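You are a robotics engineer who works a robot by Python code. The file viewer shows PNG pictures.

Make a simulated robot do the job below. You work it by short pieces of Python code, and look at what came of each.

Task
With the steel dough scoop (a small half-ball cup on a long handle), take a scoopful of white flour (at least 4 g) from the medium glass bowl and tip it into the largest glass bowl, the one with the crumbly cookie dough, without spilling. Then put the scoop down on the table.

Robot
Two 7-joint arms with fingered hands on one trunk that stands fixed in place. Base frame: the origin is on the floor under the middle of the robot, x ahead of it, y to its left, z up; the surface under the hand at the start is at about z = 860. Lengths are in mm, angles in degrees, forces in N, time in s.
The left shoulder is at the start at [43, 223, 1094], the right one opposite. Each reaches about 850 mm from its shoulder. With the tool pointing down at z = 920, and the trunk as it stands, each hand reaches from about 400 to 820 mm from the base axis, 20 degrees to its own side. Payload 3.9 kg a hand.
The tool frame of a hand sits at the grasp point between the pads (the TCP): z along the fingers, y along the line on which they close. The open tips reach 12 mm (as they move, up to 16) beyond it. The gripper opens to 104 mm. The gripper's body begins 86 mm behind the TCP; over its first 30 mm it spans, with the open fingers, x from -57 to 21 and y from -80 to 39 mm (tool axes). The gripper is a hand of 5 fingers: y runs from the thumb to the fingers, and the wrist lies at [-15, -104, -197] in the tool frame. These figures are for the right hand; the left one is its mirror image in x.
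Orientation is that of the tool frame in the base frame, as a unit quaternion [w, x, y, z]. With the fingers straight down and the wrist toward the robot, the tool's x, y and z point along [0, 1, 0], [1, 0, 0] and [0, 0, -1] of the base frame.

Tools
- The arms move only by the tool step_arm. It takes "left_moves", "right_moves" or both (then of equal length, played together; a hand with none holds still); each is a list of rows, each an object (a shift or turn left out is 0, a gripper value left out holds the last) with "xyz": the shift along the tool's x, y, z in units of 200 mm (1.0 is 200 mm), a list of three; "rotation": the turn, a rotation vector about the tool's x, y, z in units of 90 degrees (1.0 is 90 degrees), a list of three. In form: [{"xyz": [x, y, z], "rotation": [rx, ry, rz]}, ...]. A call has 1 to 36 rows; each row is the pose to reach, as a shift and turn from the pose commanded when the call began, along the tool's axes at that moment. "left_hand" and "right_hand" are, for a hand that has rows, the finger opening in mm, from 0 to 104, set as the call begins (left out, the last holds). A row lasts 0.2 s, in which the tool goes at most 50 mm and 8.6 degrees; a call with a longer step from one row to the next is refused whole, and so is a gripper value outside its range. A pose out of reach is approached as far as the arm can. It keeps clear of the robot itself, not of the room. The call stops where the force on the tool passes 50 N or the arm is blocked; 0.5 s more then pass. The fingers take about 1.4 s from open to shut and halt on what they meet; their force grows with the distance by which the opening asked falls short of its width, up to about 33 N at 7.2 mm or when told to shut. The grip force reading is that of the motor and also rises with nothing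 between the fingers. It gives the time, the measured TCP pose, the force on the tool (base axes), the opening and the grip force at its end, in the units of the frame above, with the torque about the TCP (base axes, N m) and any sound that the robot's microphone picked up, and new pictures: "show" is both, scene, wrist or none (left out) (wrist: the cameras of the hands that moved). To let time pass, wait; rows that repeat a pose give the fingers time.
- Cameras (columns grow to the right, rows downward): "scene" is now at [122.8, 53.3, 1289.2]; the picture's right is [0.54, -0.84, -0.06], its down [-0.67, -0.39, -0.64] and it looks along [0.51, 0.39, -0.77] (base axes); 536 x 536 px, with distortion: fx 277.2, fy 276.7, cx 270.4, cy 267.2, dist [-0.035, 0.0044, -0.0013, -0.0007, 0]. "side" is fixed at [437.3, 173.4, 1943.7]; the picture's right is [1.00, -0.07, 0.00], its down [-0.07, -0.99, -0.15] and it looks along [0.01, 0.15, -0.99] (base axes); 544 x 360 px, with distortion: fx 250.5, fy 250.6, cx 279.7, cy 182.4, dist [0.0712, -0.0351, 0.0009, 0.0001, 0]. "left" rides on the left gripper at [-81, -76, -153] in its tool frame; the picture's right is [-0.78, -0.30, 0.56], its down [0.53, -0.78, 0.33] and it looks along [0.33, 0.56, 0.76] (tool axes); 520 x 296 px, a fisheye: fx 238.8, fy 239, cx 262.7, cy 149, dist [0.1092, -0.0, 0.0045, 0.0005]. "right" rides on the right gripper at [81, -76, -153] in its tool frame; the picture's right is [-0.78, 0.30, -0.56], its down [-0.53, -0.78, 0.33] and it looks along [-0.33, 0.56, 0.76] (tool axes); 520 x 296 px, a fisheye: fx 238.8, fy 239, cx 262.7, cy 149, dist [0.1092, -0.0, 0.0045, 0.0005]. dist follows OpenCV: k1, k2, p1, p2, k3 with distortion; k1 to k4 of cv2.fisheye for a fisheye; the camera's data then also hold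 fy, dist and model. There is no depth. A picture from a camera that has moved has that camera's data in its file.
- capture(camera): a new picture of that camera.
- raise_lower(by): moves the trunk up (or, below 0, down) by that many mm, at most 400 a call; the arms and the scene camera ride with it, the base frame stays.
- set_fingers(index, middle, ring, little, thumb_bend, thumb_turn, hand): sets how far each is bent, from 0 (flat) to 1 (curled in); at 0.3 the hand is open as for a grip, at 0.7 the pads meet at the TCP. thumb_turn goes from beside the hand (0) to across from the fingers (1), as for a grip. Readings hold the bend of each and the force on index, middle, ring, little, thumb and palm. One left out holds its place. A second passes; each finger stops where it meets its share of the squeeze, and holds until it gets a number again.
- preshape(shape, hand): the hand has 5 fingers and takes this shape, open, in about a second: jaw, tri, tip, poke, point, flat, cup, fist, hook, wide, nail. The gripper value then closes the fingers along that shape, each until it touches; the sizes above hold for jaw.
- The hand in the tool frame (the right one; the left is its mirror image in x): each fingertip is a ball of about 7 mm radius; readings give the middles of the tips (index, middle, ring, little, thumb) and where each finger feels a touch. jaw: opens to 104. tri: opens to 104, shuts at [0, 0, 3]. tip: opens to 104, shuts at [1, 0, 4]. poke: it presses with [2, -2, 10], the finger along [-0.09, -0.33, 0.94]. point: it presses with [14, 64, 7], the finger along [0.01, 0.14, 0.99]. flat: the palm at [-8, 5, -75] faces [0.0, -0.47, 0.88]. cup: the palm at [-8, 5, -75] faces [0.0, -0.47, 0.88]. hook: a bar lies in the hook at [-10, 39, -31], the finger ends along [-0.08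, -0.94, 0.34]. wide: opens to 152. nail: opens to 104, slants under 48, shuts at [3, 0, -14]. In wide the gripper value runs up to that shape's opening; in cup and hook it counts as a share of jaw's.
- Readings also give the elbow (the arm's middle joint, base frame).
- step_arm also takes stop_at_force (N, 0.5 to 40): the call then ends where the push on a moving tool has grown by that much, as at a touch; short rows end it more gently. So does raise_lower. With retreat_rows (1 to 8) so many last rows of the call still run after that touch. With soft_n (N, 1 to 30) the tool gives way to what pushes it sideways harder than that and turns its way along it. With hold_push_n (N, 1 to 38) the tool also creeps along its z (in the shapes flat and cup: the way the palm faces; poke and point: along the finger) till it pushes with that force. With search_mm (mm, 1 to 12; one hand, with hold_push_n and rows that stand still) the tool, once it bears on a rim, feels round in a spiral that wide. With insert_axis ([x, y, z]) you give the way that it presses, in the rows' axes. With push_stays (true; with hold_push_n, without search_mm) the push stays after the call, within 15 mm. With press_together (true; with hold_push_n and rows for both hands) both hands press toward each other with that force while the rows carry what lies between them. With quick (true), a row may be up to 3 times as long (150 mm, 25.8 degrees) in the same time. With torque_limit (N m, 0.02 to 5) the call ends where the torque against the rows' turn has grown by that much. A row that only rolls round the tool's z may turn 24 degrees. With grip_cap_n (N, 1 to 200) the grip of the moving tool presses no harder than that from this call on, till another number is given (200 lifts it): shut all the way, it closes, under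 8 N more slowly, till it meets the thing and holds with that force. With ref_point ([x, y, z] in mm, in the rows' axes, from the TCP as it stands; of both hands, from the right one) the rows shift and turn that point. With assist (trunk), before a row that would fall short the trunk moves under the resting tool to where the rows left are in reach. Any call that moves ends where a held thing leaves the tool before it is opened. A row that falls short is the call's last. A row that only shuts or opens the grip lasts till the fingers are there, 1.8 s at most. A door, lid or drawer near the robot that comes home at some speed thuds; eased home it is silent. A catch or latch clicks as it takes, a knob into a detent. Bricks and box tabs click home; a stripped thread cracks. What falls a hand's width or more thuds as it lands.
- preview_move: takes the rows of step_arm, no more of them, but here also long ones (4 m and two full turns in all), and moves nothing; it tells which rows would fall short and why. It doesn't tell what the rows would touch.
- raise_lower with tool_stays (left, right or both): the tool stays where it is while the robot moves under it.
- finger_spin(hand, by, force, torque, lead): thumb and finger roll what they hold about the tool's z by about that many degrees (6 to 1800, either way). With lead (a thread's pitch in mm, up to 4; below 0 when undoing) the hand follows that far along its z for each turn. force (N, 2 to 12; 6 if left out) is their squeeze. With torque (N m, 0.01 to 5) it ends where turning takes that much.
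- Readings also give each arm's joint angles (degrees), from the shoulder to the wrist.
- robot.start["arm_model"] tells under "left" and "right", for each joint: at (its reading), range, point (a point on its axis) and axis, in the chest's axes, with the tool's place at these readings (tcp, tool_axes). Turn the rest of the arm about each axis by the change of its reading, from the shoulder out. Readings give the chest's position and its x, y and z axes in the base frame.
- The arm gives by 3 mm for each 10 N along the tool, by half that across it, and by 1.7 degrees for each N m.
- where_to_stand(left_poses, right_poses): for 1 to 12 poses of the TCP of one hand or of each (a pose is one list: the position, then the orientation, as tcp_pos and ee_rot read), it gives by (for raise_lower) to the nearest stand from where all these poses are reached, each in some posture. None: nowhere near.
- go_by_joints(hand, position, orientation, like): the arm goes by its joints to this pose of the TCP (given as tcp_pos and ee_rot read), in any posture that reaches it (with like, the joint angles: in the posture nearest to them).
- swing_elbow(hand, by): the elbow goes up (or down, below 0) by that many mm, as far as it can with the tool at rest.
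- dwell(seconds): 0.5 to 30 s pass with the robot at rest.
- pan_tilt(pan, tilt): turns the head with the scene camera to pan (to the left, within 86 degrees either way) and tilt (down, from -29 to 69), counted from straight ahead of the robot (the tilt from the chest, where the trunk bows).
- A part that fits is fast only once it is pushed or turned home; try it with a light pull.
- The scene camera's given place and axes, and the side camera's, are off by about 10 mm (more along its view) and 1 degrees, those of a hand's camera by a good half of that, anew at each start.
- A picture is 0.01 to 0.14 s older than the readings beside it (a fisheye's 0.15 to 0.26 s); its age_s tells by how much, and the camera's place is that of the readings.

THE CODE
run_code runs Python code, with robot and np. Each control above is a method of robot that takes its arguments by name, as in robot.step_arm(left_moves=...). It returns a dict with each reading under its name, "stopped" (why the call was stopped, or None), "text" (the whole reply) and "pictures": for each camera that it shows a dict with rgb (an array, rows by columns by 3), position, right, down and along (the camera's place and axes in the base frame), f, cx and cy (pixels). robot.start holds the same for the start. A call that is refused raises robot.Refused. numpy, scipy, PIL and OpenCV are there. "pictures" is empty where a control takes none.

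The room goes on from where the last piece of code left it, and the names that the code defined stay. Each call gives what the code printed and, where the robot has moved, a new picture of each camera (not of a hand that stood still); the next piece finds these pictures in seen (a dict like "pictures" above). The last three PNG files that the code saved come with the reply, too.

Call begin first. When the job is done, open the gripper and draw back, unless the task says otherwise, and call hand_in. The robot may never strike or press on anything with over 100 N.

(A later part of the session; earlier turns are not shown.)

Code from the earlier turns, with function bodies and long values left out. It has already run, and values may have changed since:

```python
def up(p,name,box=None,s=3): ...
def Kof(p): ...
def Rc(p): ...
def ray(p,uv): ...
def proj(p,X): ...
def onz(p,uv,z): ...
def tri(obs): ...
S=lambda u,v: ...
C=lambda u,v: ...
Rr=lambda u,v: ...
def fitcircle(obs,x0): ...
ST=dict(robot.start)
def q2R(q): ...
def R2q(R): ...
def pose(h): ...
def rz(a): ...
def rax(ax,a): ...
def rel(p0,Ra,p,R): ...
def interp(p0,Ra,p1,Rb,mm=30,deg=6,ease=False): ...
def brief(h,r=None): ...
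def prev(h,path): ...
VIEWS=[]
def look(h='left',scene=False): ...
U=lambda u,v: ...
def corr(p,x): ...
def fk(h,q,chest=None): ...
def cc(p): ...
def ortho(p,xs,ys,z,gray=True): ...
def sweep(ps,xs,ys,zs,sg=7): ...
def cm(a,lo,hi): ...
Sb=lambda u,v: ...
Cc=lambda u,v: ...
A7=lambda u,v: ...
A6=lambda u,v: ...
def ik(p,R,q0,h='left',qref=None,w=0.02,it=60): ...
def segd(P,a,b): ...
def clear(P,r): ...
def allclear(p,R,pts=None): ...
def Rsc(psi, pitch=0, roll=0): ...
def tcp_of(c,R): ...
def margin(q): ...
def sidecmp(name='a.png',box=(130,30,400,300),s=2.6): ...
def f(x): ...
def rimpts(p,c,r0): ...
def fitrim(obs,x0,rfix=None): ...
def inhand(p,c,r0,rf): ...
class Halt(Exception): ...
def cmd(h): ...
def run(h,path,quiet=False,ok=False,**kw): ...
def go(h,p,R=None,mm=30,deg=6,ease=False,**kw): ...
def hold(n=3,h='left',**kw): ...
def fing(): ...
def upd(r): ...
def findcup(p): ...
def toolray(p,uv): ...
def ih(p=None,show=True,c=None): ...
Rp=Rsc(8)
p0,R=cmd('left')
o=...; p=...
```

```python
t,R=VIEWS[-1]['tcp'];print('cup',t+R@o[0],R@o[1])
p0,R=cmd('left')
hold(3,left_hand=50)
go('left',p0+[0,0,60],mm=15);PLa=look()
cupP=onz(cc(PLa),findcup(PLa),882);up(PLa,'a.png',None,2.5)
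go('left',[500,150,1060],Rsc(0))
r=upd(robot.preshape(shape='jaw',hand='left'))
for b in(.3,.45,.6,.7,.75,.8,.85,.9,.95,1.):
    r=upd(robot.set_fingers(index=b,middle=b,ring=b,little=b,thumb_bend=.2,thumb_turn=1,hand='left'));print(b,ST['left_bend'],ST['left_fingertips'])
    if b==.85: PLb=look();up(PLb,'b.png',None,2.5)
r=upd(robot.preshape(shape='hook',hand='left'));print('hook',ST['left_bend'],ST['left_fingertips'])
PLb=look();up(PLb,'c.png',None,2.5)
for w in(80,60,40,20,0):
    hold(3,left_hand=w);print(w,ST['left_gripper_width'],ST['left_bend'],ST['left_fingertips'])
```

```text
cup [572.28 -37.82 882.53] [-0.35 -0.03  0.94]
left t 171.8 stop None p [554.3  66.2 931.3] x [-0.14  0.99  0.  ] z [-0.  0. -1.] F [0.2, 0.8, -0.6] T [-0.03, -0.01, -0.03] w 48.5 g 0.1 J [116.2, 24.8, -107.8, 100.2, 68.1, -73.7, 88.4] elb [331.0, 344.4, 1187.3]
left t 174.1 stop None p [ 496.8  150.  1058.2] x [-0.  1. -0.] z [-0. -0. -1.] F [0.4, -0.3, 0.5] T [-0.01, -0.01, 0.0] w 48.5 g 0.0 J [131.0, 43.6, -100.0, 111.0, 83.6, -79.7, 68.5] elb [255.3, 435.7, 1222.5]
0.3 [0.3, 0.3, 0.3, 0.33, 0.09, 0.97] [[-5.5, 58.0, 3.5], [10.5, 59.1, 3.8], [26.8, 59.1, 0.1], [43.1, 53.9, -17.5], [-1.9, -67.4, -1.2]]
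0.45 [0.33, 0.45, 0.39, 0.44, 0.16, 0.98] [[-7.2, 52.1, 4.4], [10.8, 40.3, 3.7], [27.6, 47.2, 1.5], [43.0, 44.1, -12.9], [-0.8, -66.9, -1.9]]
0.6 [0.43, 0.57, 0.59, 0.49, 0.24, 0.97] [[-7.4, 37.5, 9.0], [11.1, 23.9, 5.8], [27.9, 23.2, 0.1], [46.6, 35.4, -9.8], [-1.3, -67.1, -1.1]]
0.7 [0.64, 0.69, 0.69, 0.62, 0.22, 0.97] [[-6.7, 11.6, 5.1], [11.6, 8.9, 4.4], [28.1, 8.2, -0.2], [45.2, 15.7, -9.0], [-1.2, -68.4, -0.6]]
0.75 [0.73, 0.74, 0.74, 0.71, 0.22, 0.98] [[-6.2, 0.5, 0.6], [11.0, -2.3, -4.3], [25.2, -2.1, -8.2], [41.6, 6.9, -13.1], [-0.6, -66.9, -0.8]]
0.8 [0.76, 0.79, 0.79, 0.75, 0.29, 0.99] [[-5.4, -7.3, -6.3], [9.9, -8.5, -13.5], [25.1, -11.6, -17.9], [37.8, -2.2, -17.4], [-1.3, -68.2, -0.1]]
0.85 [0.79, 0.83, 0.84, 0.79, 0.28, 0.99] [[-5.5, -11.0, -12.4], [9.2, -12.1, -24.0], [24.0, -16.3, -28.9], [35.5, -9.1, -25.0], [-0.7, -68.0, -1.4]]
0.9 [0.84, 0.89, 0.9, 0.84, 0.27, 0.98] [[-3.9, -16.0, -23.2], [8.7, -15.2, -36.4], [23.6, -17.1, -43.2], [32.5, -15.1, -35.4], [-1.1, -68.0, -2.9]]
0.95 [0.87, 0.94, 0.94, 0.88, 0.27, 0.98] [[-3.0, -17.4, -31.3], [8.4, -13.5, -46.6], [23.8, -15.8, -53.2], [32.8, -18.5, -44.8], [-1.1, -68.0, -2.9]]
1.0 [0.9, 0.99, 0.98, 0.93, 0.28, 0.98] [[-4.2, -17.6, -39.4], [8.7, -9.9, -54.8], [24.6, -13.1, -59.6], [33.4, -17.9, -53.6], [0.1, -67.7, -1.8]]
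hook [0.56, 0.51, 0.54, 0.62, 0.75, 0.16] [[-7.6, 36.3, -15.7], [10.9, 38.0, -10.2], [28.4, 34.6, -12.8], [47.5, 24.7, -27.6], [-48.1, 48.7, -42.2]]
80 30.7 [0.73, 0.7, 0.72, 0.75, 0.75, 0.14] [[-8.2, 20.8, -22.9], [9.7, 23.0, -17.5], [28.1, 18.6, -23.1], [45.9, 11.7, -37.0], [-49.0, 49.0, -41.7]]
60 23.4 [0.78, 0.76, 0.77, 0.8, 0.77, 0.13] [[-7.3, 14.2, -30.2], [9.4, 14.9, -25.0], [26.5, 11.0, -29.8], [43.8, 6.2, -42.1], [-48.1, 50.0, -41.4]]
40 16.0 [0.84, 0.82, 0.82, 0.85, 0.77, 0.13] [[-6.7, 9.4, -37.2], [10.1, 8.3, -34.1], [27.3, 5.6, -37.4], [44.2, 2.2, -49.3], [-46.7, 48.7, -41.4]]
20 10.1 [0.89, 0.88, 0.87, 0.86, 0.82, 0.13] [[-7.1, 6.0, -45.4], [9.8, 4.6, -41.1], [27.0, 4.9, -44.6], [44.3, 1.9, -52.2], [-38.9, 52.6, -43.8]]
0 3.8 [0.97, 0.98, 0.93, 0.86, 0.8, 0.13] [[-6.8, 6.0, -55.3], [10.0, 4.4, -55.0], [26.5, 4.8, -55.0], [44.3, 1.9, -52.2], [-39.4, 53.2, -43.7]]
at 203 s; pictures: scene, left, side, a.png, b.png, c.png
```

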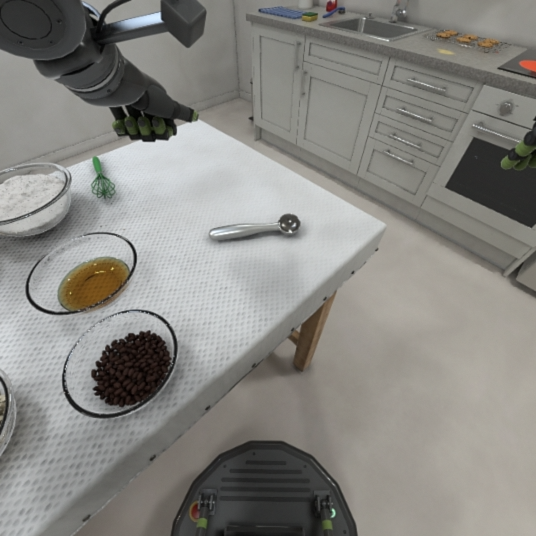

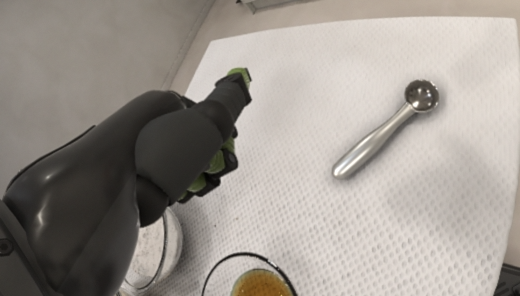

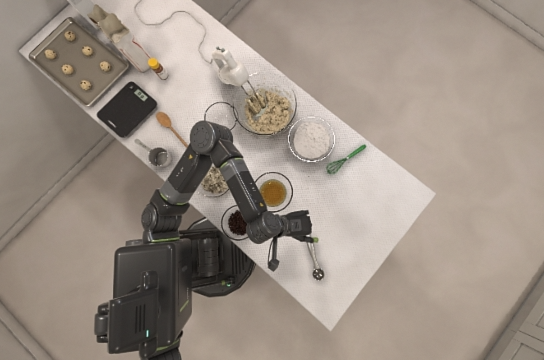

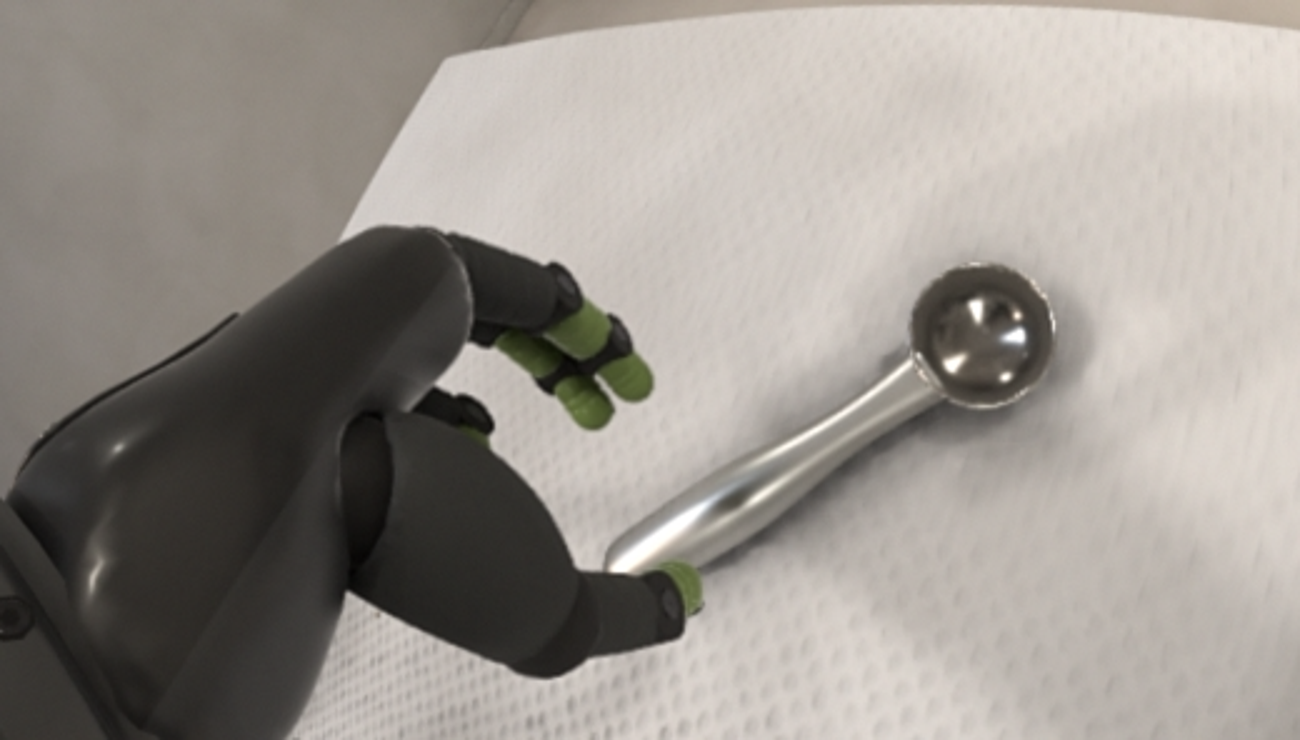

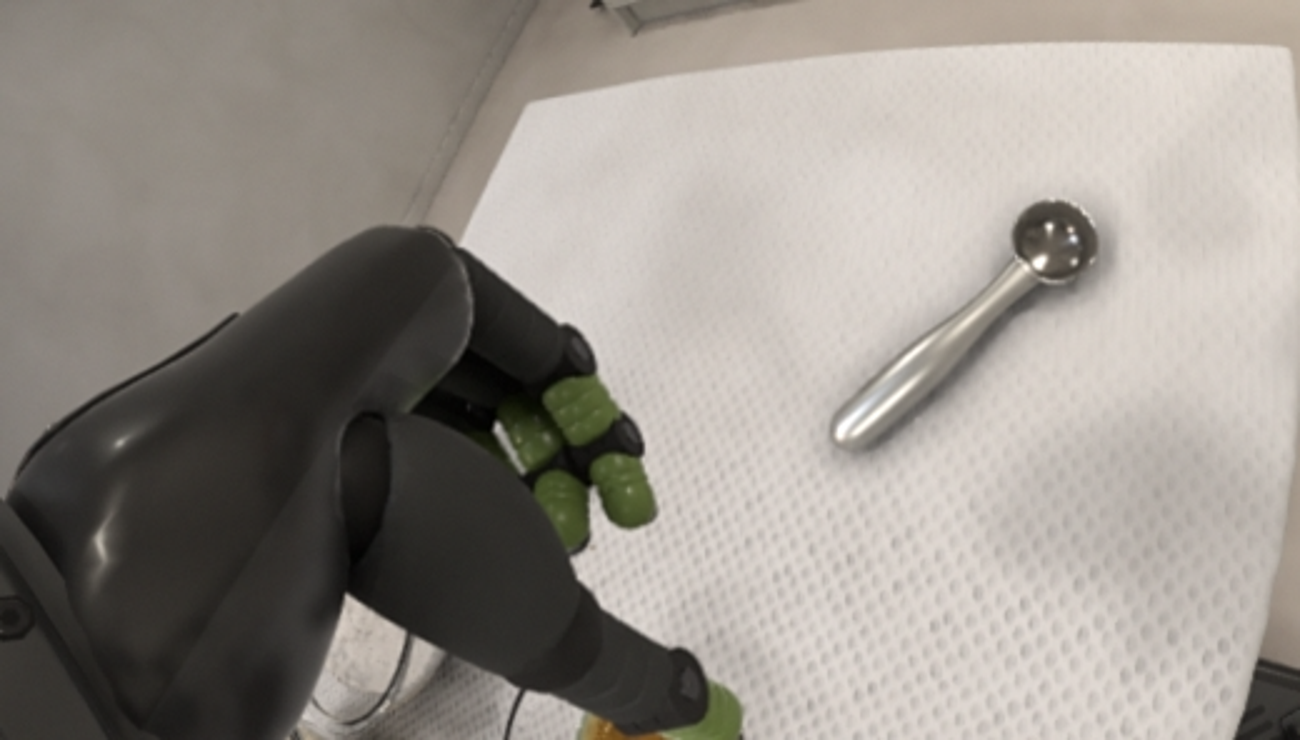

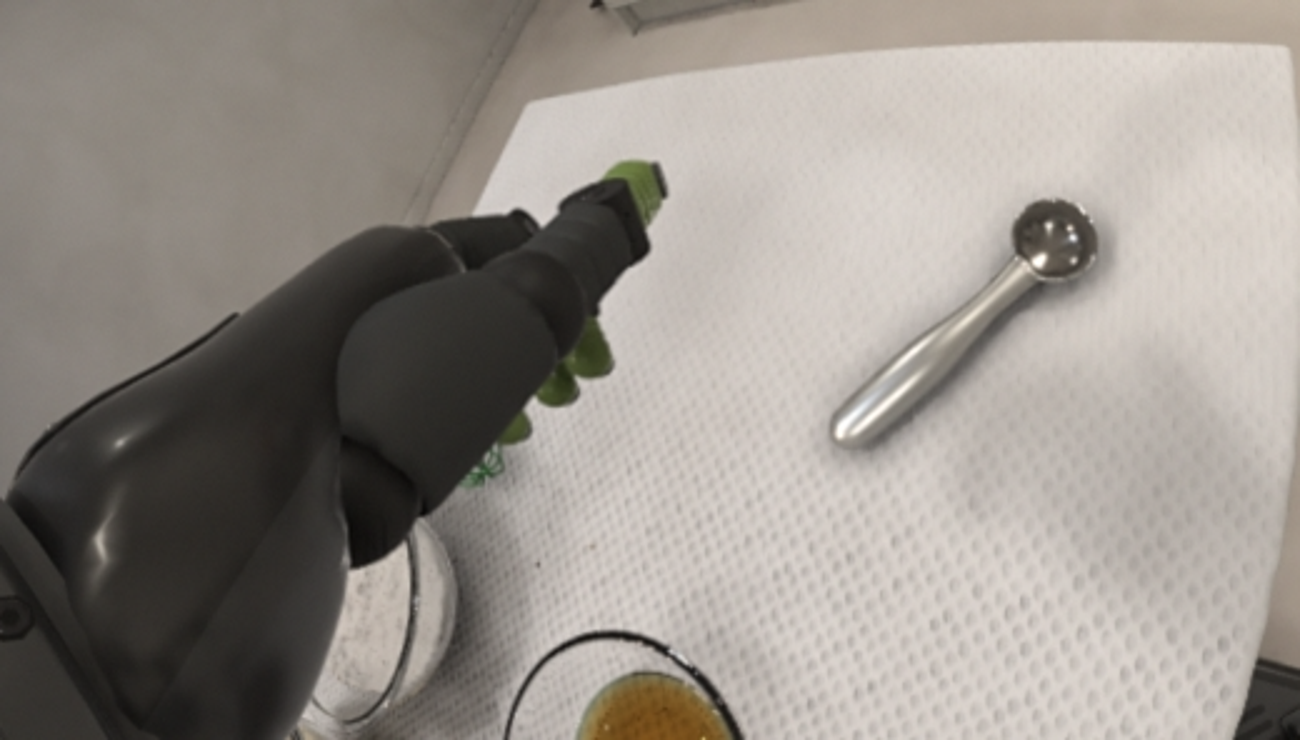

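```python
hold(3,left_hand=104)
upd(robot.preshape(shape='tri',hand='left'))
hold(3,left_hand=50,grip_cap_n=25)
cup=onz(cc(PLa),U(982,335),882);he=onz(cc(PLa),U(633,553),871);print(cup,he)
m=(onz(cc(PLa),U(720,470),872)+onz(cc(PLa),U(755,533),872))/2
ax=he-m;ax[2]=0;ax/=np.linalg.norm(ax);print(m,ax)
cupax=cup+np.array([3,0,0]);ax=he-cupax;ax[2]=0;ax/=np.linalg.norm(ax);psi=np.degrees(np.arctan2(-ax[0],ax[1]));print(psi)
G=cupax+106*ax;G[2]=874;print(G,np.cross(ax,m-G)[2])
Rg3=Rsc(psi)
go('left',[G[0],G[1],930],Rg3)
go('left',[G[0],G[1],890],Rg3,mm=10)
go('left',[G[0],G[1],874],Rg3,mm=4,left_hand=46);fing()
p,o=ih();up(p,'a.png',None,2.5)
```

```text
[571.91 -39.42 882.  ] [551.74 109.81 871.  ]
[556.43  60.55 872.  ] [-0.09  1.    0.  ]
8.825673451362064
[558.64  65.33 874.  ] 2.9142785073582194
left t 208.6 stop None p [558.4  66.2 928.6] x [-0.16  0.99  0.  ] z [-0.  0. -1.] F [-0.4, 0.6, 0.3] T [0.01, 0.01, 0.0] w 49.0 g 0.1 J [114.8, 24.2, -107.2, 99.2, 67.4, -74.6, 89.0] elb [335.8, 340.9, 1181.1]
left t 209.9 stop None p [560.   65.5 890.1] x [-0.16  0.99 -0.  ] z [-0. -0. -1.] F [-0.5, -0.5, 0.0] T [0.0, -0.03, -0.03] w 49.0 g 0.1 J [110.7, 23.9, -108.9, 99.2, 62.6, -72.7, 91.6] elb [344.9, 339.8, 1162.1]
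left t 211.2 stop None p [558.4  64.9 874.2] x [-0.16  0.99 -0.  ] z [-0. -0. -1.] F [0.2, -0.2, 0.2] T [0.01, -0.02, -0.01] w 45.9 g 0.0 J [108.9, 23.7, -109.5, 99.2, 60.6, -72.1, 92.8] elb [344.2, 335.0, 1149.9]
w 45.9 g 0.0 ff [0.0, 0.1, 0.1, 0.1, 0.1, 0.0] tips [[-7.9, 30.1, 4.5], [8.5, 30.4, 4.3], [-0.6, -30.2, 3.1]] touch None mF None stop None
px [387.8 103.3] cup [-104.6   -4.    -9.1] n [ 0.01 -0.34 -0.94] 0.28 | cup [-103.6   -4.8   -8.3] n [ 0.32 -0.58 -0.75] 0.28
at 212 s; pictures: scene, left, side, a.png
```

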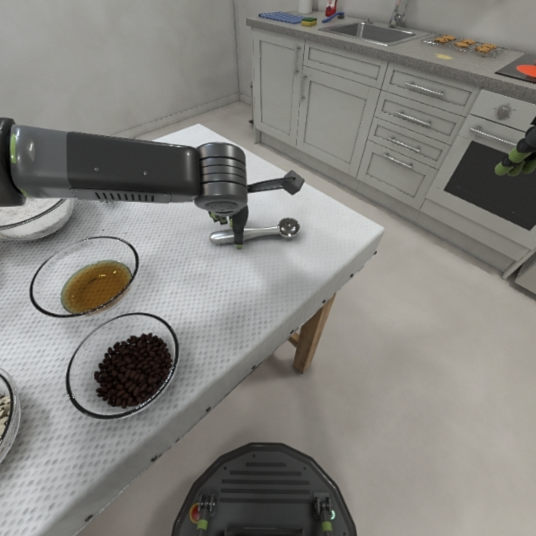

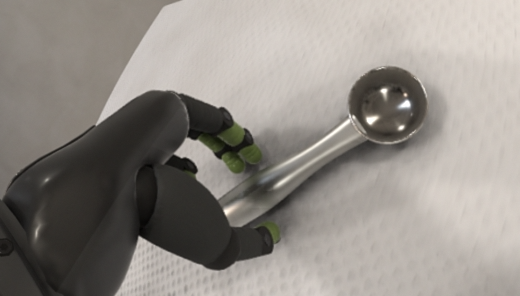

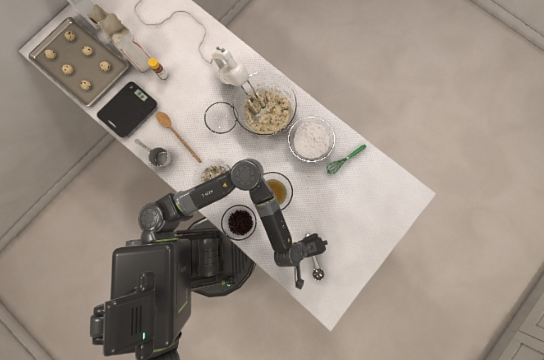

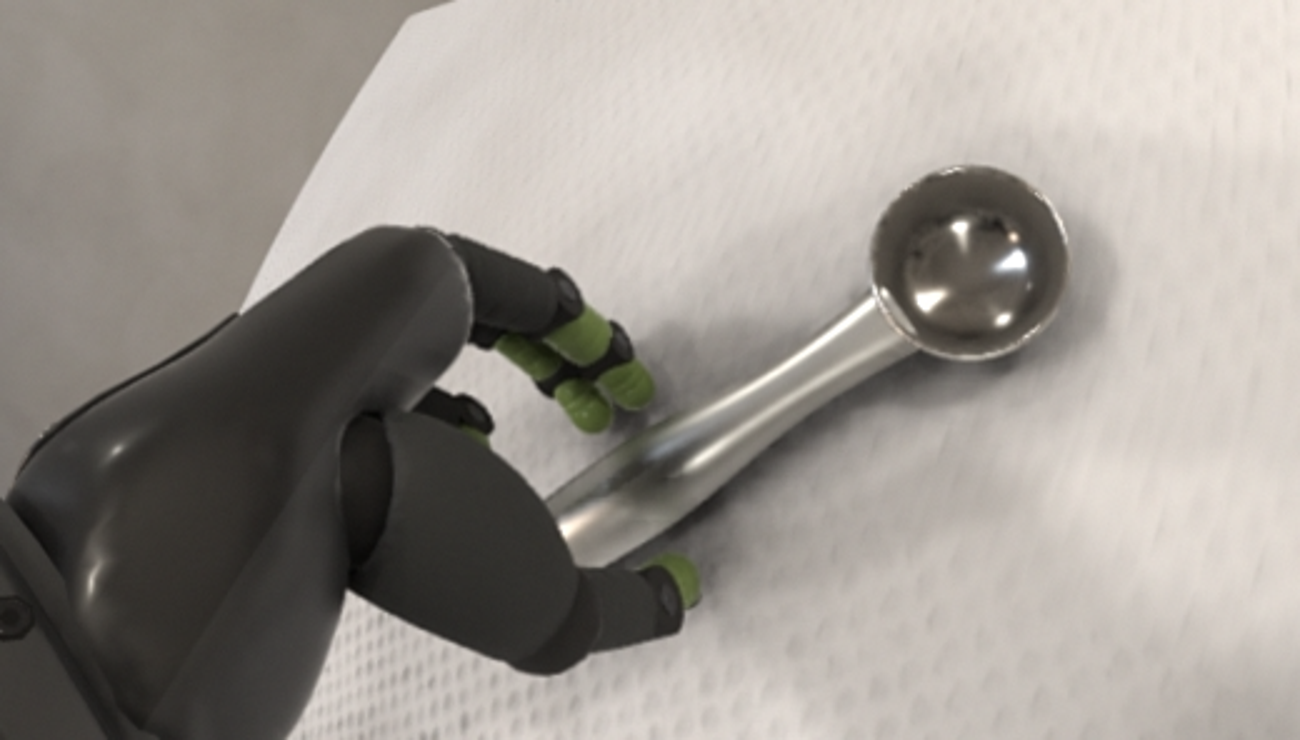

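```python
p0,R=cmd('left');go('left',p0+R@np.array([2,7,0]),mm=3);ih()
for w in(34,28,24,20):
    hold(3,left_hand=w);fing();p,o=ih()
up(p,'a.png',None,2.5)
```

```text
left t 212.6 stop None p [565.4  69.4 875.7] x [-0.16  0.99 -0.  ] z [-0. -0. -1.] F [0.7, 0.3, 0.1] T [0.01, -0.03, 0.03] w 45.9 g 0.0 J [109.8, 23.8, -110.4, 98.2, 61.4, -70.9, 92.0] elb [340.3, 335.6, 1153.5]
px [397.6 108.6] cup [-106.9  -10.6   -9.8] n [-0.01 -0.31 -0.95] 0.38
w 34.7 g 0.1 ff [0.1, 0.1, 0.0, 0.0, 0.1, 0.0] tips [[-8.8, 24.2, 3.7], [8.9, 24.5, 3.9], [-0.1, -26.0, 3.3]] touch None mF [0.15, 0.1, -0.05] stop None
px [393.4 103.6] cup [-107.    -4.9   -8.4] n [ 0.09 -0.01 -1.  ] 0.26
w 29.3 g 0.0 ff [0.0, 0.1, 0.1, 0.1, 0.1, 0.0] tips [[-8.9, 20.9, 3.9], [9.3, 21.3, 4.8], [-0.4, -21.8, 2.6]] touch None mF [0.05, 0.13, 0.03] stop None
px [392.3 102.4] cup [-106.8   -3.9   -8.8] n [ 0.1   0.05 -0.99] 0.16 | cup [-106.4   -6.5   -7.5] n [ 0.24 -0.84 -0.49] 0.15
w 25.4 g 4.4 ff [1.4, 1.6, 0.0, 0.0, 2.6, 0.0] tips [[-10.0, 19.0, 4.6], [9.3, 19.1, 3.9], [-0.1, -20.4, 3.0]] touch [[-8.4, 13.3, 3.2], [8.6, 13.5, 3.0], None, None, [0.1, -14.2, 2.2]] mF [-0.02, 0.02, 0.18] stop None
px [391.1 100.9] cup [-107.2   -2.1   -7.7] n [ 0.08  0.05 -0.99] 0.27
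w 21.4 g 7.1 ff [4.4, 4.3, 0.0, 0.0, 8.9, 0.1] tips [[-9.4, 18.1, 3.5], [8.1, 18.7, 4.0], [-1.1, -18.4, 2.7]] touch [[-8.8, 12.9, 3.7], [8.4, 12.9, 3.8], None, None, [-0.7, -14.1, 3.4]] mF [-0.1, 0.04, 0.67] stop None
px [391.7 101.2] cup [-107.2   -2.6   -7.8] n [ 0.09  0.03 -1.  ] 0.21 | cup [-106.8   -5.    -6.3] n [ 0.25 -0.83 -0.49] 0.18
at 220 s; pictures: scene, left, side, a.png
```

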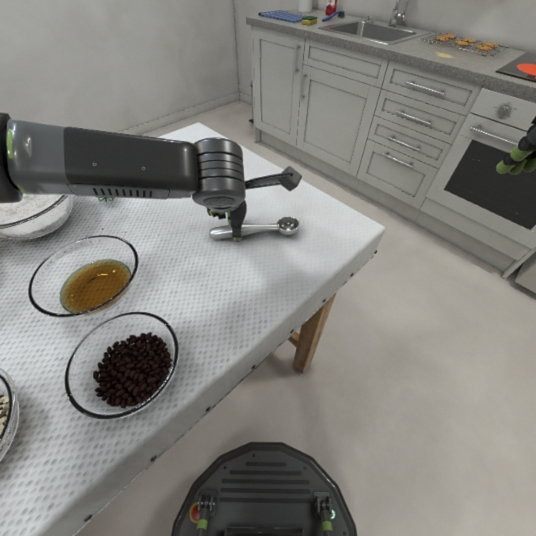

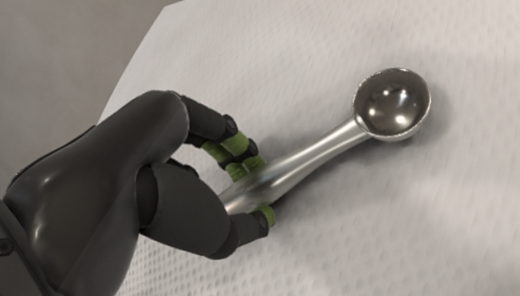

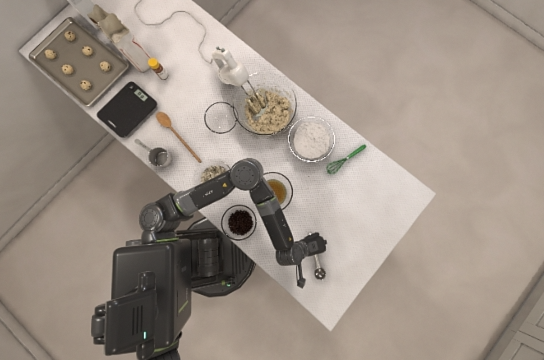

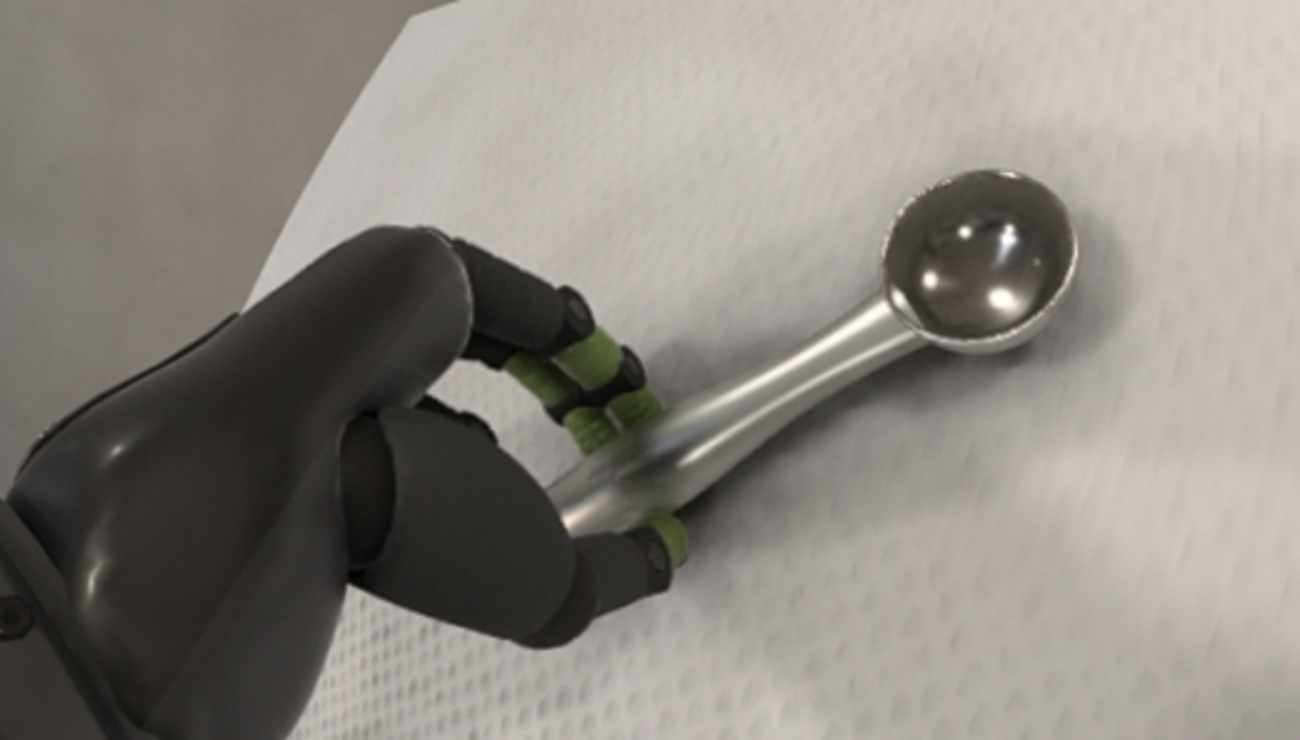

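```python
upd(robot.dwell(seconds=2));fing()
hold(5,left_hand=16);fing()
upd(robot.dwell(seconds=2));fing();p,o=ih()
if ST['left_grasp_force']<17:
    hold(5,left_hand=12);upd(robot.dwell(seconds=2));fing();p,o=ih()
p0,R=cmd('left');GP=(p0.copy(),R.copy())
go('left',p0+[0,0,8],mm=2);fing();ih()
for i in range(3):
    upd(robot.dwell(seconds=4));fing();p,o=ih()
up(p,'a.png',None,2.5)
```

```text
w 21.8 g 9.8 ff [5.0, 4.8, 0.0, 0.1, 9.7, 0.1] tips [[-8.5, 17.9, 4.0], [8.4, 19.3, 4.7], [-1.1, -18.4, 2.7]] touch [[-8.4, 13.0, 3.5], [9.8, 14.4, 3.9], None, None, [-0.1, -13.0, 2.9]] mF [0.16, 0.05, 0.78] stop None
w 20.6 g 19.2 ff [8.7, 8.5, 0.0, 0.1, 17.3, 0.0] tips [[-9.0, 18.3, 3.3], [8.6, 18.9, 4.0], [-1.0, -18.5, 2.4]] touch [[-7.6, 12.6, 4.1], [8.9, 13.9, 3.7], None, None, [-0.9, -12.8, 2.7]] mF [-0.09, -0.1, 0.57] stop None
w 19.9 g 18.5 ff [9.2, 8.9, 0.0, 0.1, 17.9, 0.0] tips [[-7.8, 18.1, 4.1], [8.6, 18.9, 4.0], [-1.0, -18.5, 2.4]] touch [[-8.0, 13.5, 3.9], [8.8, 13.2, 4.7], None, None, [0.3, -13.6, 3.1]] mF [-0.04, -0.26, 0.77] stop None
px [390.3 101.1] cup [-106.5   -2.2   -8.3] n [ 0.1   0.05 -0.99] 0.16 | cup [-106.1   -4.8   -6.9] n [ 0.23 -0.85 -0.47] 0.16
left t 227.6 stop None p [563.8  69.3 883.4] x [-0.16  0.99  0.  ] z [-0.  0. -1.] F [0.0, 0.1, -0.4] T [0.07, 0.03, -0.01] w 19.9 g 17.7 J [110.6, 24.0, -109.7, 98.4, 62.4, -71.6, 91.3] elb [343.9, 339.1, 1157.6]
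w 19.9 g 17.7 ff [9.0, 9.3, 0.0, 0.0, 18.1, 0.0] tips [[-8.0, 17.9, 5.1], [8.6, 18.9, 4.0], [-1.0, -18.5, 2.4]] touch [[-7.9, 12.9, 3.2], [8.7, 13.6, 4.1], None, None, [0.0, -12.7, 3.5]] mF None stop None
px [391.8 106.3] cup [-107.3   -2.2   -1.9] n [ 0.04  0.03 -1.  ] 0.13 | cup [-106.6   -4.5   -0.5] n [ 0.29 -0.81 -0.51] 0.14
w 20.1 g 19.9 ff [9.8, 9.5, 0.1, 0.1, 19.5, 0.0] tips [[-9.0, 17.0, 3.3], [8.6, 18.9, 4.0], [-1.0, -18.5, 2.4]] touch [[-8.7, 13.1, 3.8], [8.4, 12.0, 2.6], None, None, [0.3, -14.1, 2.5]] mF [0.09, 0.04, -0.9] stop None
px [391.1 104.2] cup [-107.5   -1.7   -3.4] n [ 0.05  0.02 -1.  ] 0.12 | cup [-106.9   -3.9   -2. ] n [ 0.28 -0.81 -0.51] 0.12
w 20.1 g 20.4 ff [9.7, 9.7, 0.0, 0.0, 19.6, 0.0] tips [[-9.0, 17.0, 3.3], [8.6, 18.9, 4.0], [-1.0, -18.5, 2.4]] touch [[-9.4, 13.1, 3.6], [8.2, 12.4, 3.3], None, None, [-0.1, -13.8, 3.4]] mF [0.11, -0.15, -1.05] stop None
px [390.3 103.8] cup [-107.5   -0.4   -1.9] n [ 0.05  0.01 -1.  ] 0.14 | cup [-106.9   -2.7   -0.7] n [ 0.28 -0.81 -0.51] 0.13
w 19.3 g 17.3 ff [9.0, 8.5, 0.1, 0.0, 17.6, 0.0] tips [[-9.5, 17.5, 4.0], [9.1, 17.9, 3.8], [-1.0, -18.5, 2.4]] touch [[-8.1, 13.2, 3.7], [9.0, 14.7, 3.7], None, None, [0.0, -12.6, 3.2]] mF [0.05, 0.02, -1.1] stop None
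px [391.3 105.2] cup [-107.6   -1.2   -1.2] n [ 0.04  0.02 -1.  ] 0.17 | cup [-107.    -3.4    0.1] n [ 0.29 -0.81 -0.51] 0.15
at 242 s; pictures: scene, left, side, a.png
```

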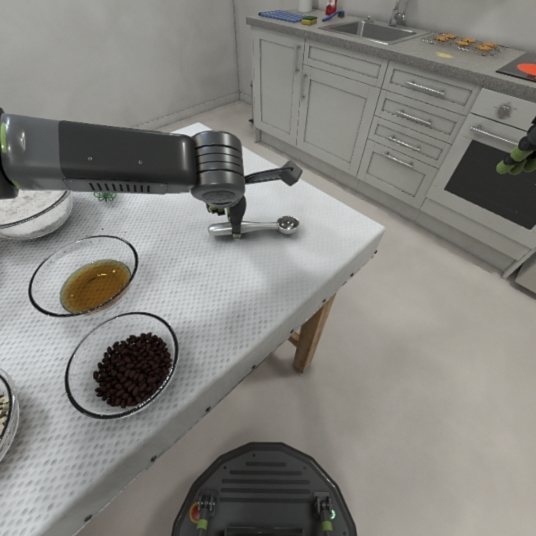

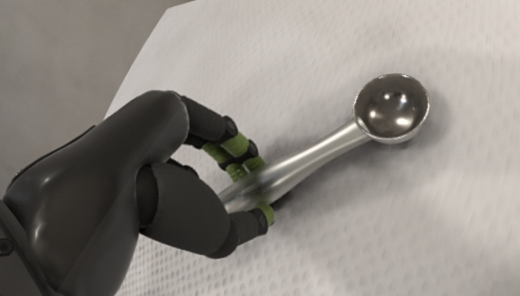

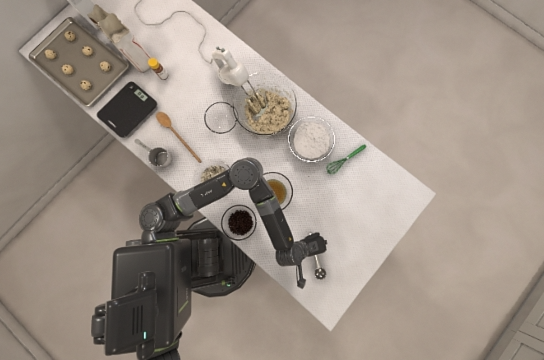

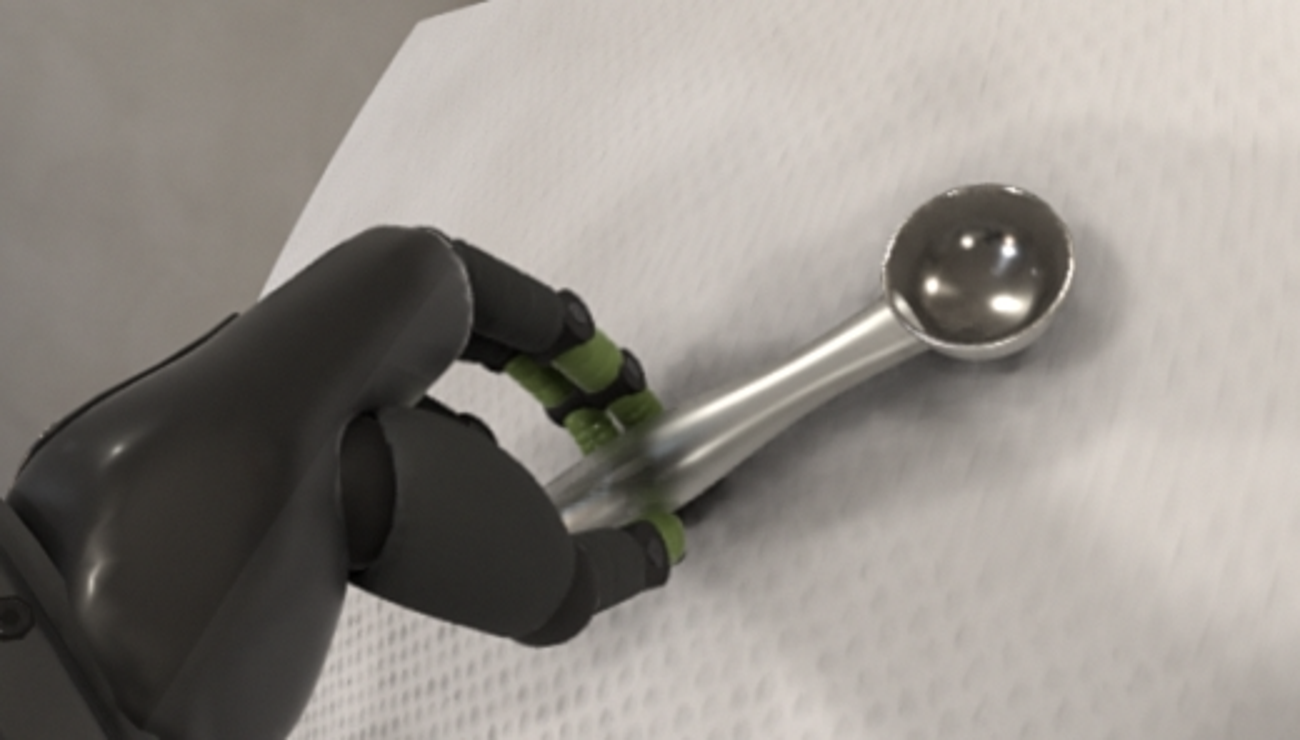

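```python
CUP=np.array([-107.5,-1,-1.5])
p0,R=cmd('left')
go('left',p0+[0,0,10],mm=3);
for i in range(2):
    upd(robot.dwell(seconds=10));fing();p,o=ih()
c0=cmd('left')[0]+R@CUP
Rp=Rsc(psi,20)
def cupgo(c,R,mm=10,deg=4,ease=False,**kw):
    p0,Ra=cmd('left');ca=p0+Ra@CUP
    path=[(cc_-RR@CUP,RR) for cc_,RR in interp(ca,Ra,np.array(c,float),R,mm,deg,ease)]
    return run('left',path,**kw)
cupgo([c0[0],c0[1],890],Rp,deg=3);fing();ih()
for z in(882,878,874,870,890):
    cupgo([c0[0],c0[1],z],Rp,mm=2,quiet=True);upd(robot.dwell(seconds=3));print(z);fing();p,o=ih()
up(p,'a.png',None,2.5)
```

```text
left t 242.9 stop None p [564.   69.3 892.3] x [-0.16  0.99  0.  ] z [-0.  0. -1.] F [0.3, -0.2, -0.9] T [0.03, 0.0, -0.03] w 19.5 g 16.5 J [111.3, 24.1, -109.1, 98.5, 63.3, -72.2, 90.6] elb [341.9, 342.5, 1162.7]
w 19.5 g 16.9 ff [8.4, 8.4, 0.0, 0.0, 16.8, 0.1] tips [[-9.2, 17.3, 4.3], [8.1, 18.7, 4.4], [-1.0, -18.5, 2.4]] touch [[-7.8, 13.4, 3.7], [8.5, 13.8, 3.8], None, None, [-0.5, -13.4, 2.6]] mF [0.06, -0.02, -1.15] stop None
px [392.1 105.8] cup [-107.8   -1.6   -1. ] n [ 0.04  0.01 -1.  ] 0.17 | cup [-107.1   -3.9    0.2] n [ 0.3  -0.8  -0.52] 0.15
w 19.1 g 16.6 ff [9.0, 8.2, 0.1, 0.1, 17.1, 0.0] tips [[-8.1, 17.8, 3.6], [8.8, 17.5, 4.1], [-1.0, -18.5, 2.4]] touch [[-6.5, 14.1, 4.2], [8.2, 13.7, 4.0], None, None, [0.7, -13.0, 3.1]] mF [0.03, 0.05, -1.1] stop None
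px [391.8 107. ] cup [-107.7   -1.     1.4] n [ 0.    0.01 -1.  ] 0.13
left t 265.8 stop None p [565.3  62.3 925.3] x [-0.15  0.93  0.34] z [-0.05  0.33 -0.94] F [0.4, 0.4, -2.2] T [0.06, 0.04, -0.02] w 19.7 g 16.0 J [117.4, 10.6, -112.0, 88.0, 71.4, -86.3, 79.9] elb [352.4, 263.9, 1194.3]
w 19.7 g 16.0 ff [8.1, 7.6, 0.0, 0.0, 15.7, 0.0] tips [[-9.4, 18.1, 4.0], [8.8, 17.5, 4.1], [-1.0, -18.5, 2.4]] touch [[-9.5, 12.5, 4.2], [8.8, 13.9, 3.7], None, None, [0.2, -12.7, 3.0]] mF None stop None
px [392.  107.5] cup [-107.6   -1.9    0.7] n [-0.01  0.02 -1.  ] 0.23
882
w 19.5 g 17.7 ff [8.6, 8.1, 0.0, 0.0, 16.6, 0.0] tips [[-9.4, 18.1, 4.0], [8.3, 17.8, 3.8], [-1.0, -18.5, 2.4]] touch [[-8.9, 13.4, 3.3], [8.4, 14.3, 4.2], None, None, [0.5, -13.4, 2.8]] mF [-0.04, 0.09, -0.87] stop None
px [392.4 106.2] cup [-108.    -1.9   -0.8] n [ 0.02  0.01 -1.  ] 0.28 | cup [-107.1   -4.3    0. ] n [ 0.32 -0.8  -0.51] 0.28
878
w 19.5 g 16.8 ff [8.9, 7.8, 0.1, 0.0, 16.7, 0.0] tips [[-9.4, 18.1, 4.0], [8.3, 17.8, 3.8], [-0.9, -18.1, 2.8]] touch [[-9.1, 13.1, 3.9], [8.9, 14.2, 4.4], None, None, [-1.2, -13.3, 2.9]] mF [0.0, 0.06, -0.61] stop None
px [391.1 102.8] cup [-107.3   -1.5   -5.9] n [ 0.05  0.02 -1.  ] 0.15 | cup [-106.5   -4.    -4.8] n [ 0.29 -0.82 -0.49] 0.17
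874
w 19.4 g 16.4 ff [8.3, 7.5, 0.1, 0.1, 15.9, 0.0] tips [[-8.7, 16.7, 3.3], [8.3, 17.8, 3.8], [-0.9, -18.1, 2.8]] touch [[-8.6, 13.0, 3.7], [8.0, 13.5, 3.5], None, None, [-1.6, -14.1, 2.7]] mF [-0.07, 0.28, -0.05] stop None
px [389.6  98.3] cup [-107.6   -1.6  -10.1] n [ 0.12  0.01 -0.99] 0.17
870
w 19.4 g 16.9 ff [8.9, 7.2, 0.0, 0.1, 15.8, 0.0] tips [[-8.7, 16.7, 3.3], [8.3, 17.8, 3.8], [-0.9, -18.1, 2.8]] touch [[-8.6, 13.5, 4.6], [8.1, 13.1, 4.1], None, None, [-1.0, -14.2, 2.9]] mF [-0.07, 0.37, 0.21] stop None
px [386.9  93.6] cup [-106.3   -0.8  -15.5] n [ 0.16 -0.   -0.99] 0.13 | cup [-106.2   -3.4  -14.2] n [ 0.19 -0.86 -0.48] 0.12
890
w 19.6 g 17.7 ff [7.9, 8.9, 0.1, 0.0, 16.7, 0.0] tips [[-8.7, 16.7, 3.3], [8.3, 17.8, 3.8], [0.3, -19.5, 3.3]] touch [[-9.3, 12.5, 4.2], [8.4, 13.2, 3.7], None, None, [0.7, -13.8, 3.0]] mF [-0.13, -0.1, -1.05] stop None
px [392.8 108.3] cup [-108.    -1.8    1.5] n [ 0.01  0.   -1.  ] 0.25
at 291 s; pictures: scene, left, side, a.png
```

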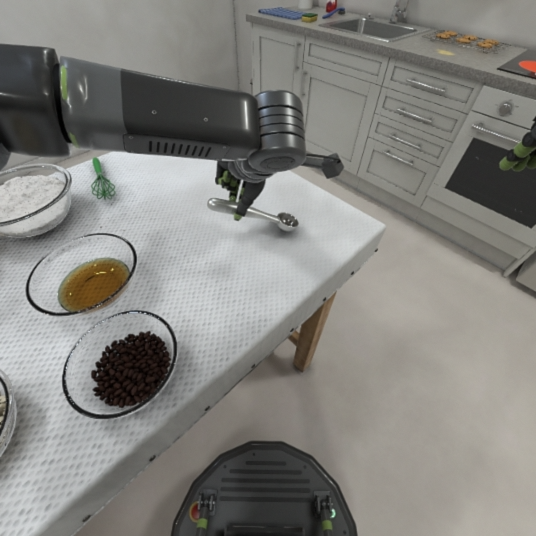

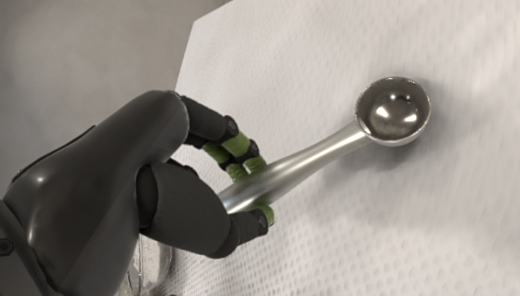

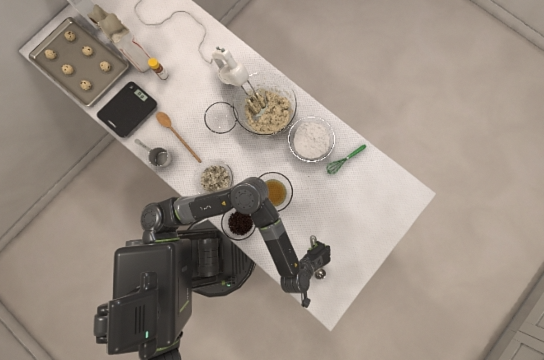

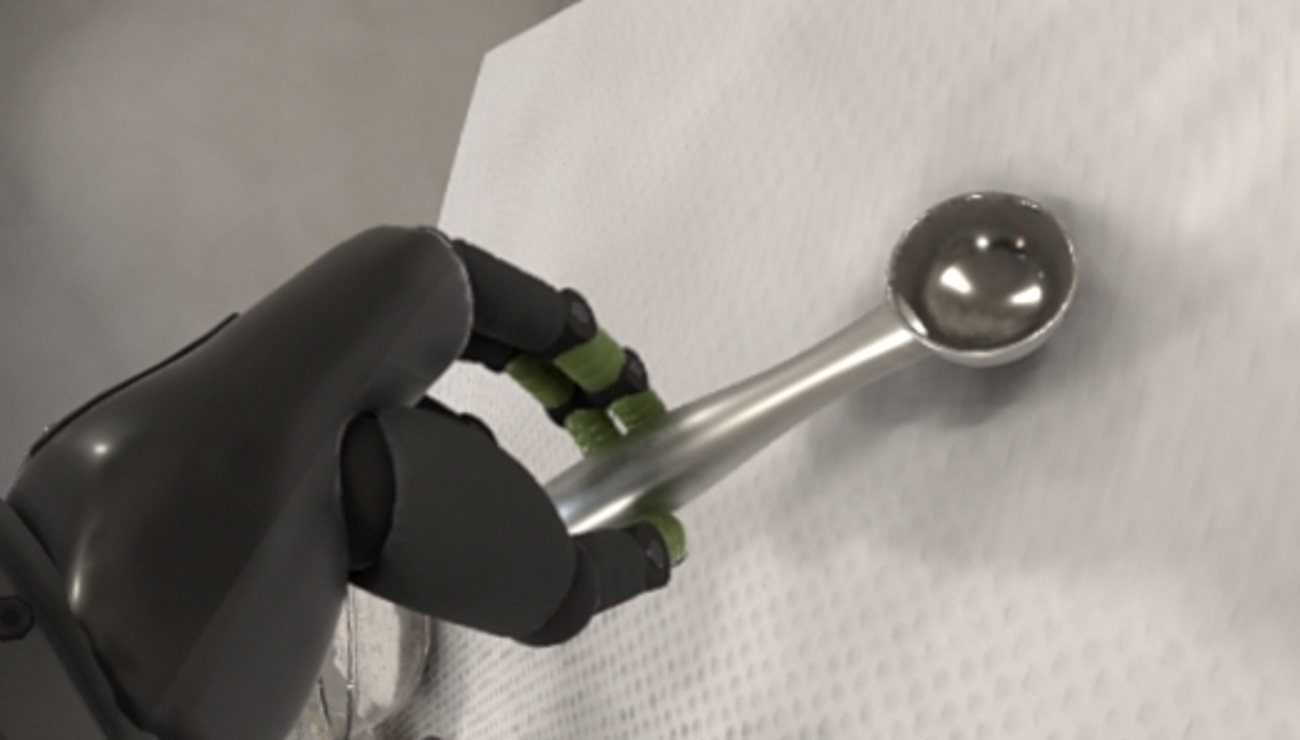

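```python
hold(5,left_hand=12.5);fing();ih()
upd(robot.dwell(seconds=8));fing();ih()
cupgo([c0[0],c0[1],890],Rsc(psi,55),deg=4);upd(robot.dwell(seconds=3));fing();p,o=ih()
cupgo([c0[0],c0[1],895],Rsc(psi,0),deg=4);upd(robot.dwell(seconds=3));fing();p,o=ih()
CUP=np.array([-107.5,-1.5,0.])
HS=np.array([(-8,19,4,8),(9,19,4,8),(0,-19,3,9),(-8,33,-15,10),(9,33,-15,10),(-8,40,-38,12),(10,40,-38,12),(28,25,-27,15),(45,22,-32,15),(-8,30,-70,15),(42,30,-65,15),(0,-33,-15,11),(0,-42,-40,14),(0,-45,-75,21),(15,-15,-100,42),(15,-55,-145,42),(15,-104,-197,52),(-86,-82,-152,32),(50,0,2,11),(25,0,3,13),(0,0,3,14),(-20,0,4,12),(-40,0,5,9),(-60,0,6,8)],float)
PSI=15
WP=[((600,548,975),55),((600,548,943),55),((605,531,902),55),((610,513,900),50),((615,495,900),42),((619,483,905),33),((620,479,920),23),((618,480,942),10),((612,488,975),0)]
q=np.array([91,60,-64,72,29,-73,-10.])
for c,pit in WP:
    R=Rsc(PSI,pit);p=tcp_of(c,R);q,e,pts=ik(p,R,q,it=100)
    print(c,pit,'rad',round(np.hypot(c[0]-594,c[1]-506)),q.round(),round(e,1),allclear(p,R,pts))
```

```text
w 18.8 g 25.1 ff [12.8, 11.9, 0.0, 0.1, 24.4, 0.1] tips [[-7.3, 17.0, 4.3], [8.3, 17.8, 3.8], [0.5, -18.2, 2.6]] touch [[-8.5, 12.6, 4.2], [8.3, 13.0, 4.4], None, None, [0.6, -12.8, 3.1]] mF [-0.11, 0.13, -0.98] stop None
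px [391.1 107.3] cup [-107.4   -1.1    0.6] n [-0.03  0.   -1.  ] 0.27
w 18.7 g 25.0 ff [12.0, 12.5, 0.1, 0.1, 24.5, 0.0] tips [[-8.5, 16.1, 4.2], [8.3, 17.8, 3.8], [0.5, -18.2, 2.6]] touch [[-7.7, 13.0, 3.8], [7.5, 14.2, 4.0], None, None, [0.0, -13.5, 3.4]] mF [0.01, 0.0, -1.07] stop None
px [392.1 108.4] cup [-107.4   -2.     0.9] n [-0.01  0.   -1.  ] 0.28
left t 303.4 stop None p [573.9  26.9 977.1] x [-0.09  0.57  0.82] z [-0.13  0.81 -0.57] F [-0.8, -1.3, -1.0] T [0.05, 0.02, -0.04] w 18.9 g 24.9 J [113.3, -14.9, -114.0, 56.2, 65.3, -109.4, 50.0] elb [344.1, 122.0, 1165.5]
w 18.9 g 24.7 ff [11.8, 12.5, 0.0, 0.0, 24.4, 0.0] tips [[-8.3, 17.1, 4.5], [9.8, 18.2, 4.4], [1.1, -18.1, 2.9]] touch [[-7.3, 13.8, 4.5], [10.5, 12.7, 4.2], None, None, [1.1, -12.9, 2.8]] mF [0.0, -0.03, -0.94] stop None
px [388.7 106.5] cup [-106.5   -0.3   -0.3] n [-0.07  0.01 -1.  ] 0.19 | cup [-105.4   -2.2    1.3] n [ 0.37 -0.79 -0.49] 0.18
left t 310.0 stop None p [563.9  68.5 893.9] x [-0.15  0.99 -0.  ] z [ 0. -0. -1.] F [-0.3, -0.8, -1.5] T [0.07, -0.01, 0.04] w 18.8 g 25.4 J [97.8, 26.7, -89.8, 99.2, 54.1, -84.8, 82.8] elb [346.2, 350.3, 1092.6]
w 18.9 g 25.0 ff [12.9, 11.1, 0.0, 0.0, 23.7, 0.1] tips [[-9.2, 17.6, 4.5], [7.8, 18.1, 4.0], [-1.0, -18.5, 3.6]] touch [[-8.9, 12.7, 3.8], [7.5, 13.4, 3.1], None, None, [-0.9, -13.7, 2.5]] mF [-0.06, -0.09, -0.91] stop None
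px [392.7 107.4] cup [-108.    -2.     1.5] n [ 0.01  0.   -1.  ] 0.14
(600, 548, 975) 55 rad 42 [ 90.  55. -59.  72.  18. -89.  -4.] 0.0 (np.float64(65.0103044764618), 'flour', 23)
(600, 548, 943) 55 rad 42 [ 86.  56. -59.  74.  18. -87.  -1.] 0.0 (np.float64(35.31580228254722), 'flour', 23)
(605, 531, 902) 55 rad 27 [ 81.  55. -59.  76.  16. -87.   5.] 0.0 (np.float64(20.49517062635121), 'flour', 22)
(610, 513, 900) 50 rad 17 [ 81.  55. -57.  76.  19. -87.   6.] 0.0 (np.float64(25.388631382309), 'flour', 21)
(615, 495, 900) 42 rad 24 [ 80.  55. -54.  75.  25. -86.   8.] 0.0 (np.float64(24.099367768942074), 'flour', 0)
(619, 483, 905) 33 rad 34 [ 80.  57. -53.  73.  33. -83.   9.] 0.0 (np.float64(19.955625887648495), 'flour', 1)
(620, 479, 920) 23 rad 37 [ 82.  59. -52.  70.  43. -80.   9.] 0.0 (np.float64(15.21801302320209), 'flour', 1)
(618, 480, 942) 10 rad 35 [ 81.  61. -48.  64.  55. -76.   7.] 0.0 (np.float64(8.379475404078043), 'flour', 19)
(612, 488, 975) 0 rad 25 [ 82.  62. -44.  58.  64. -76.   3.] 0.0 (np.float64(12.372313991135872), 'dough', 18)
at 314 s; pictures: scene, left, side
```

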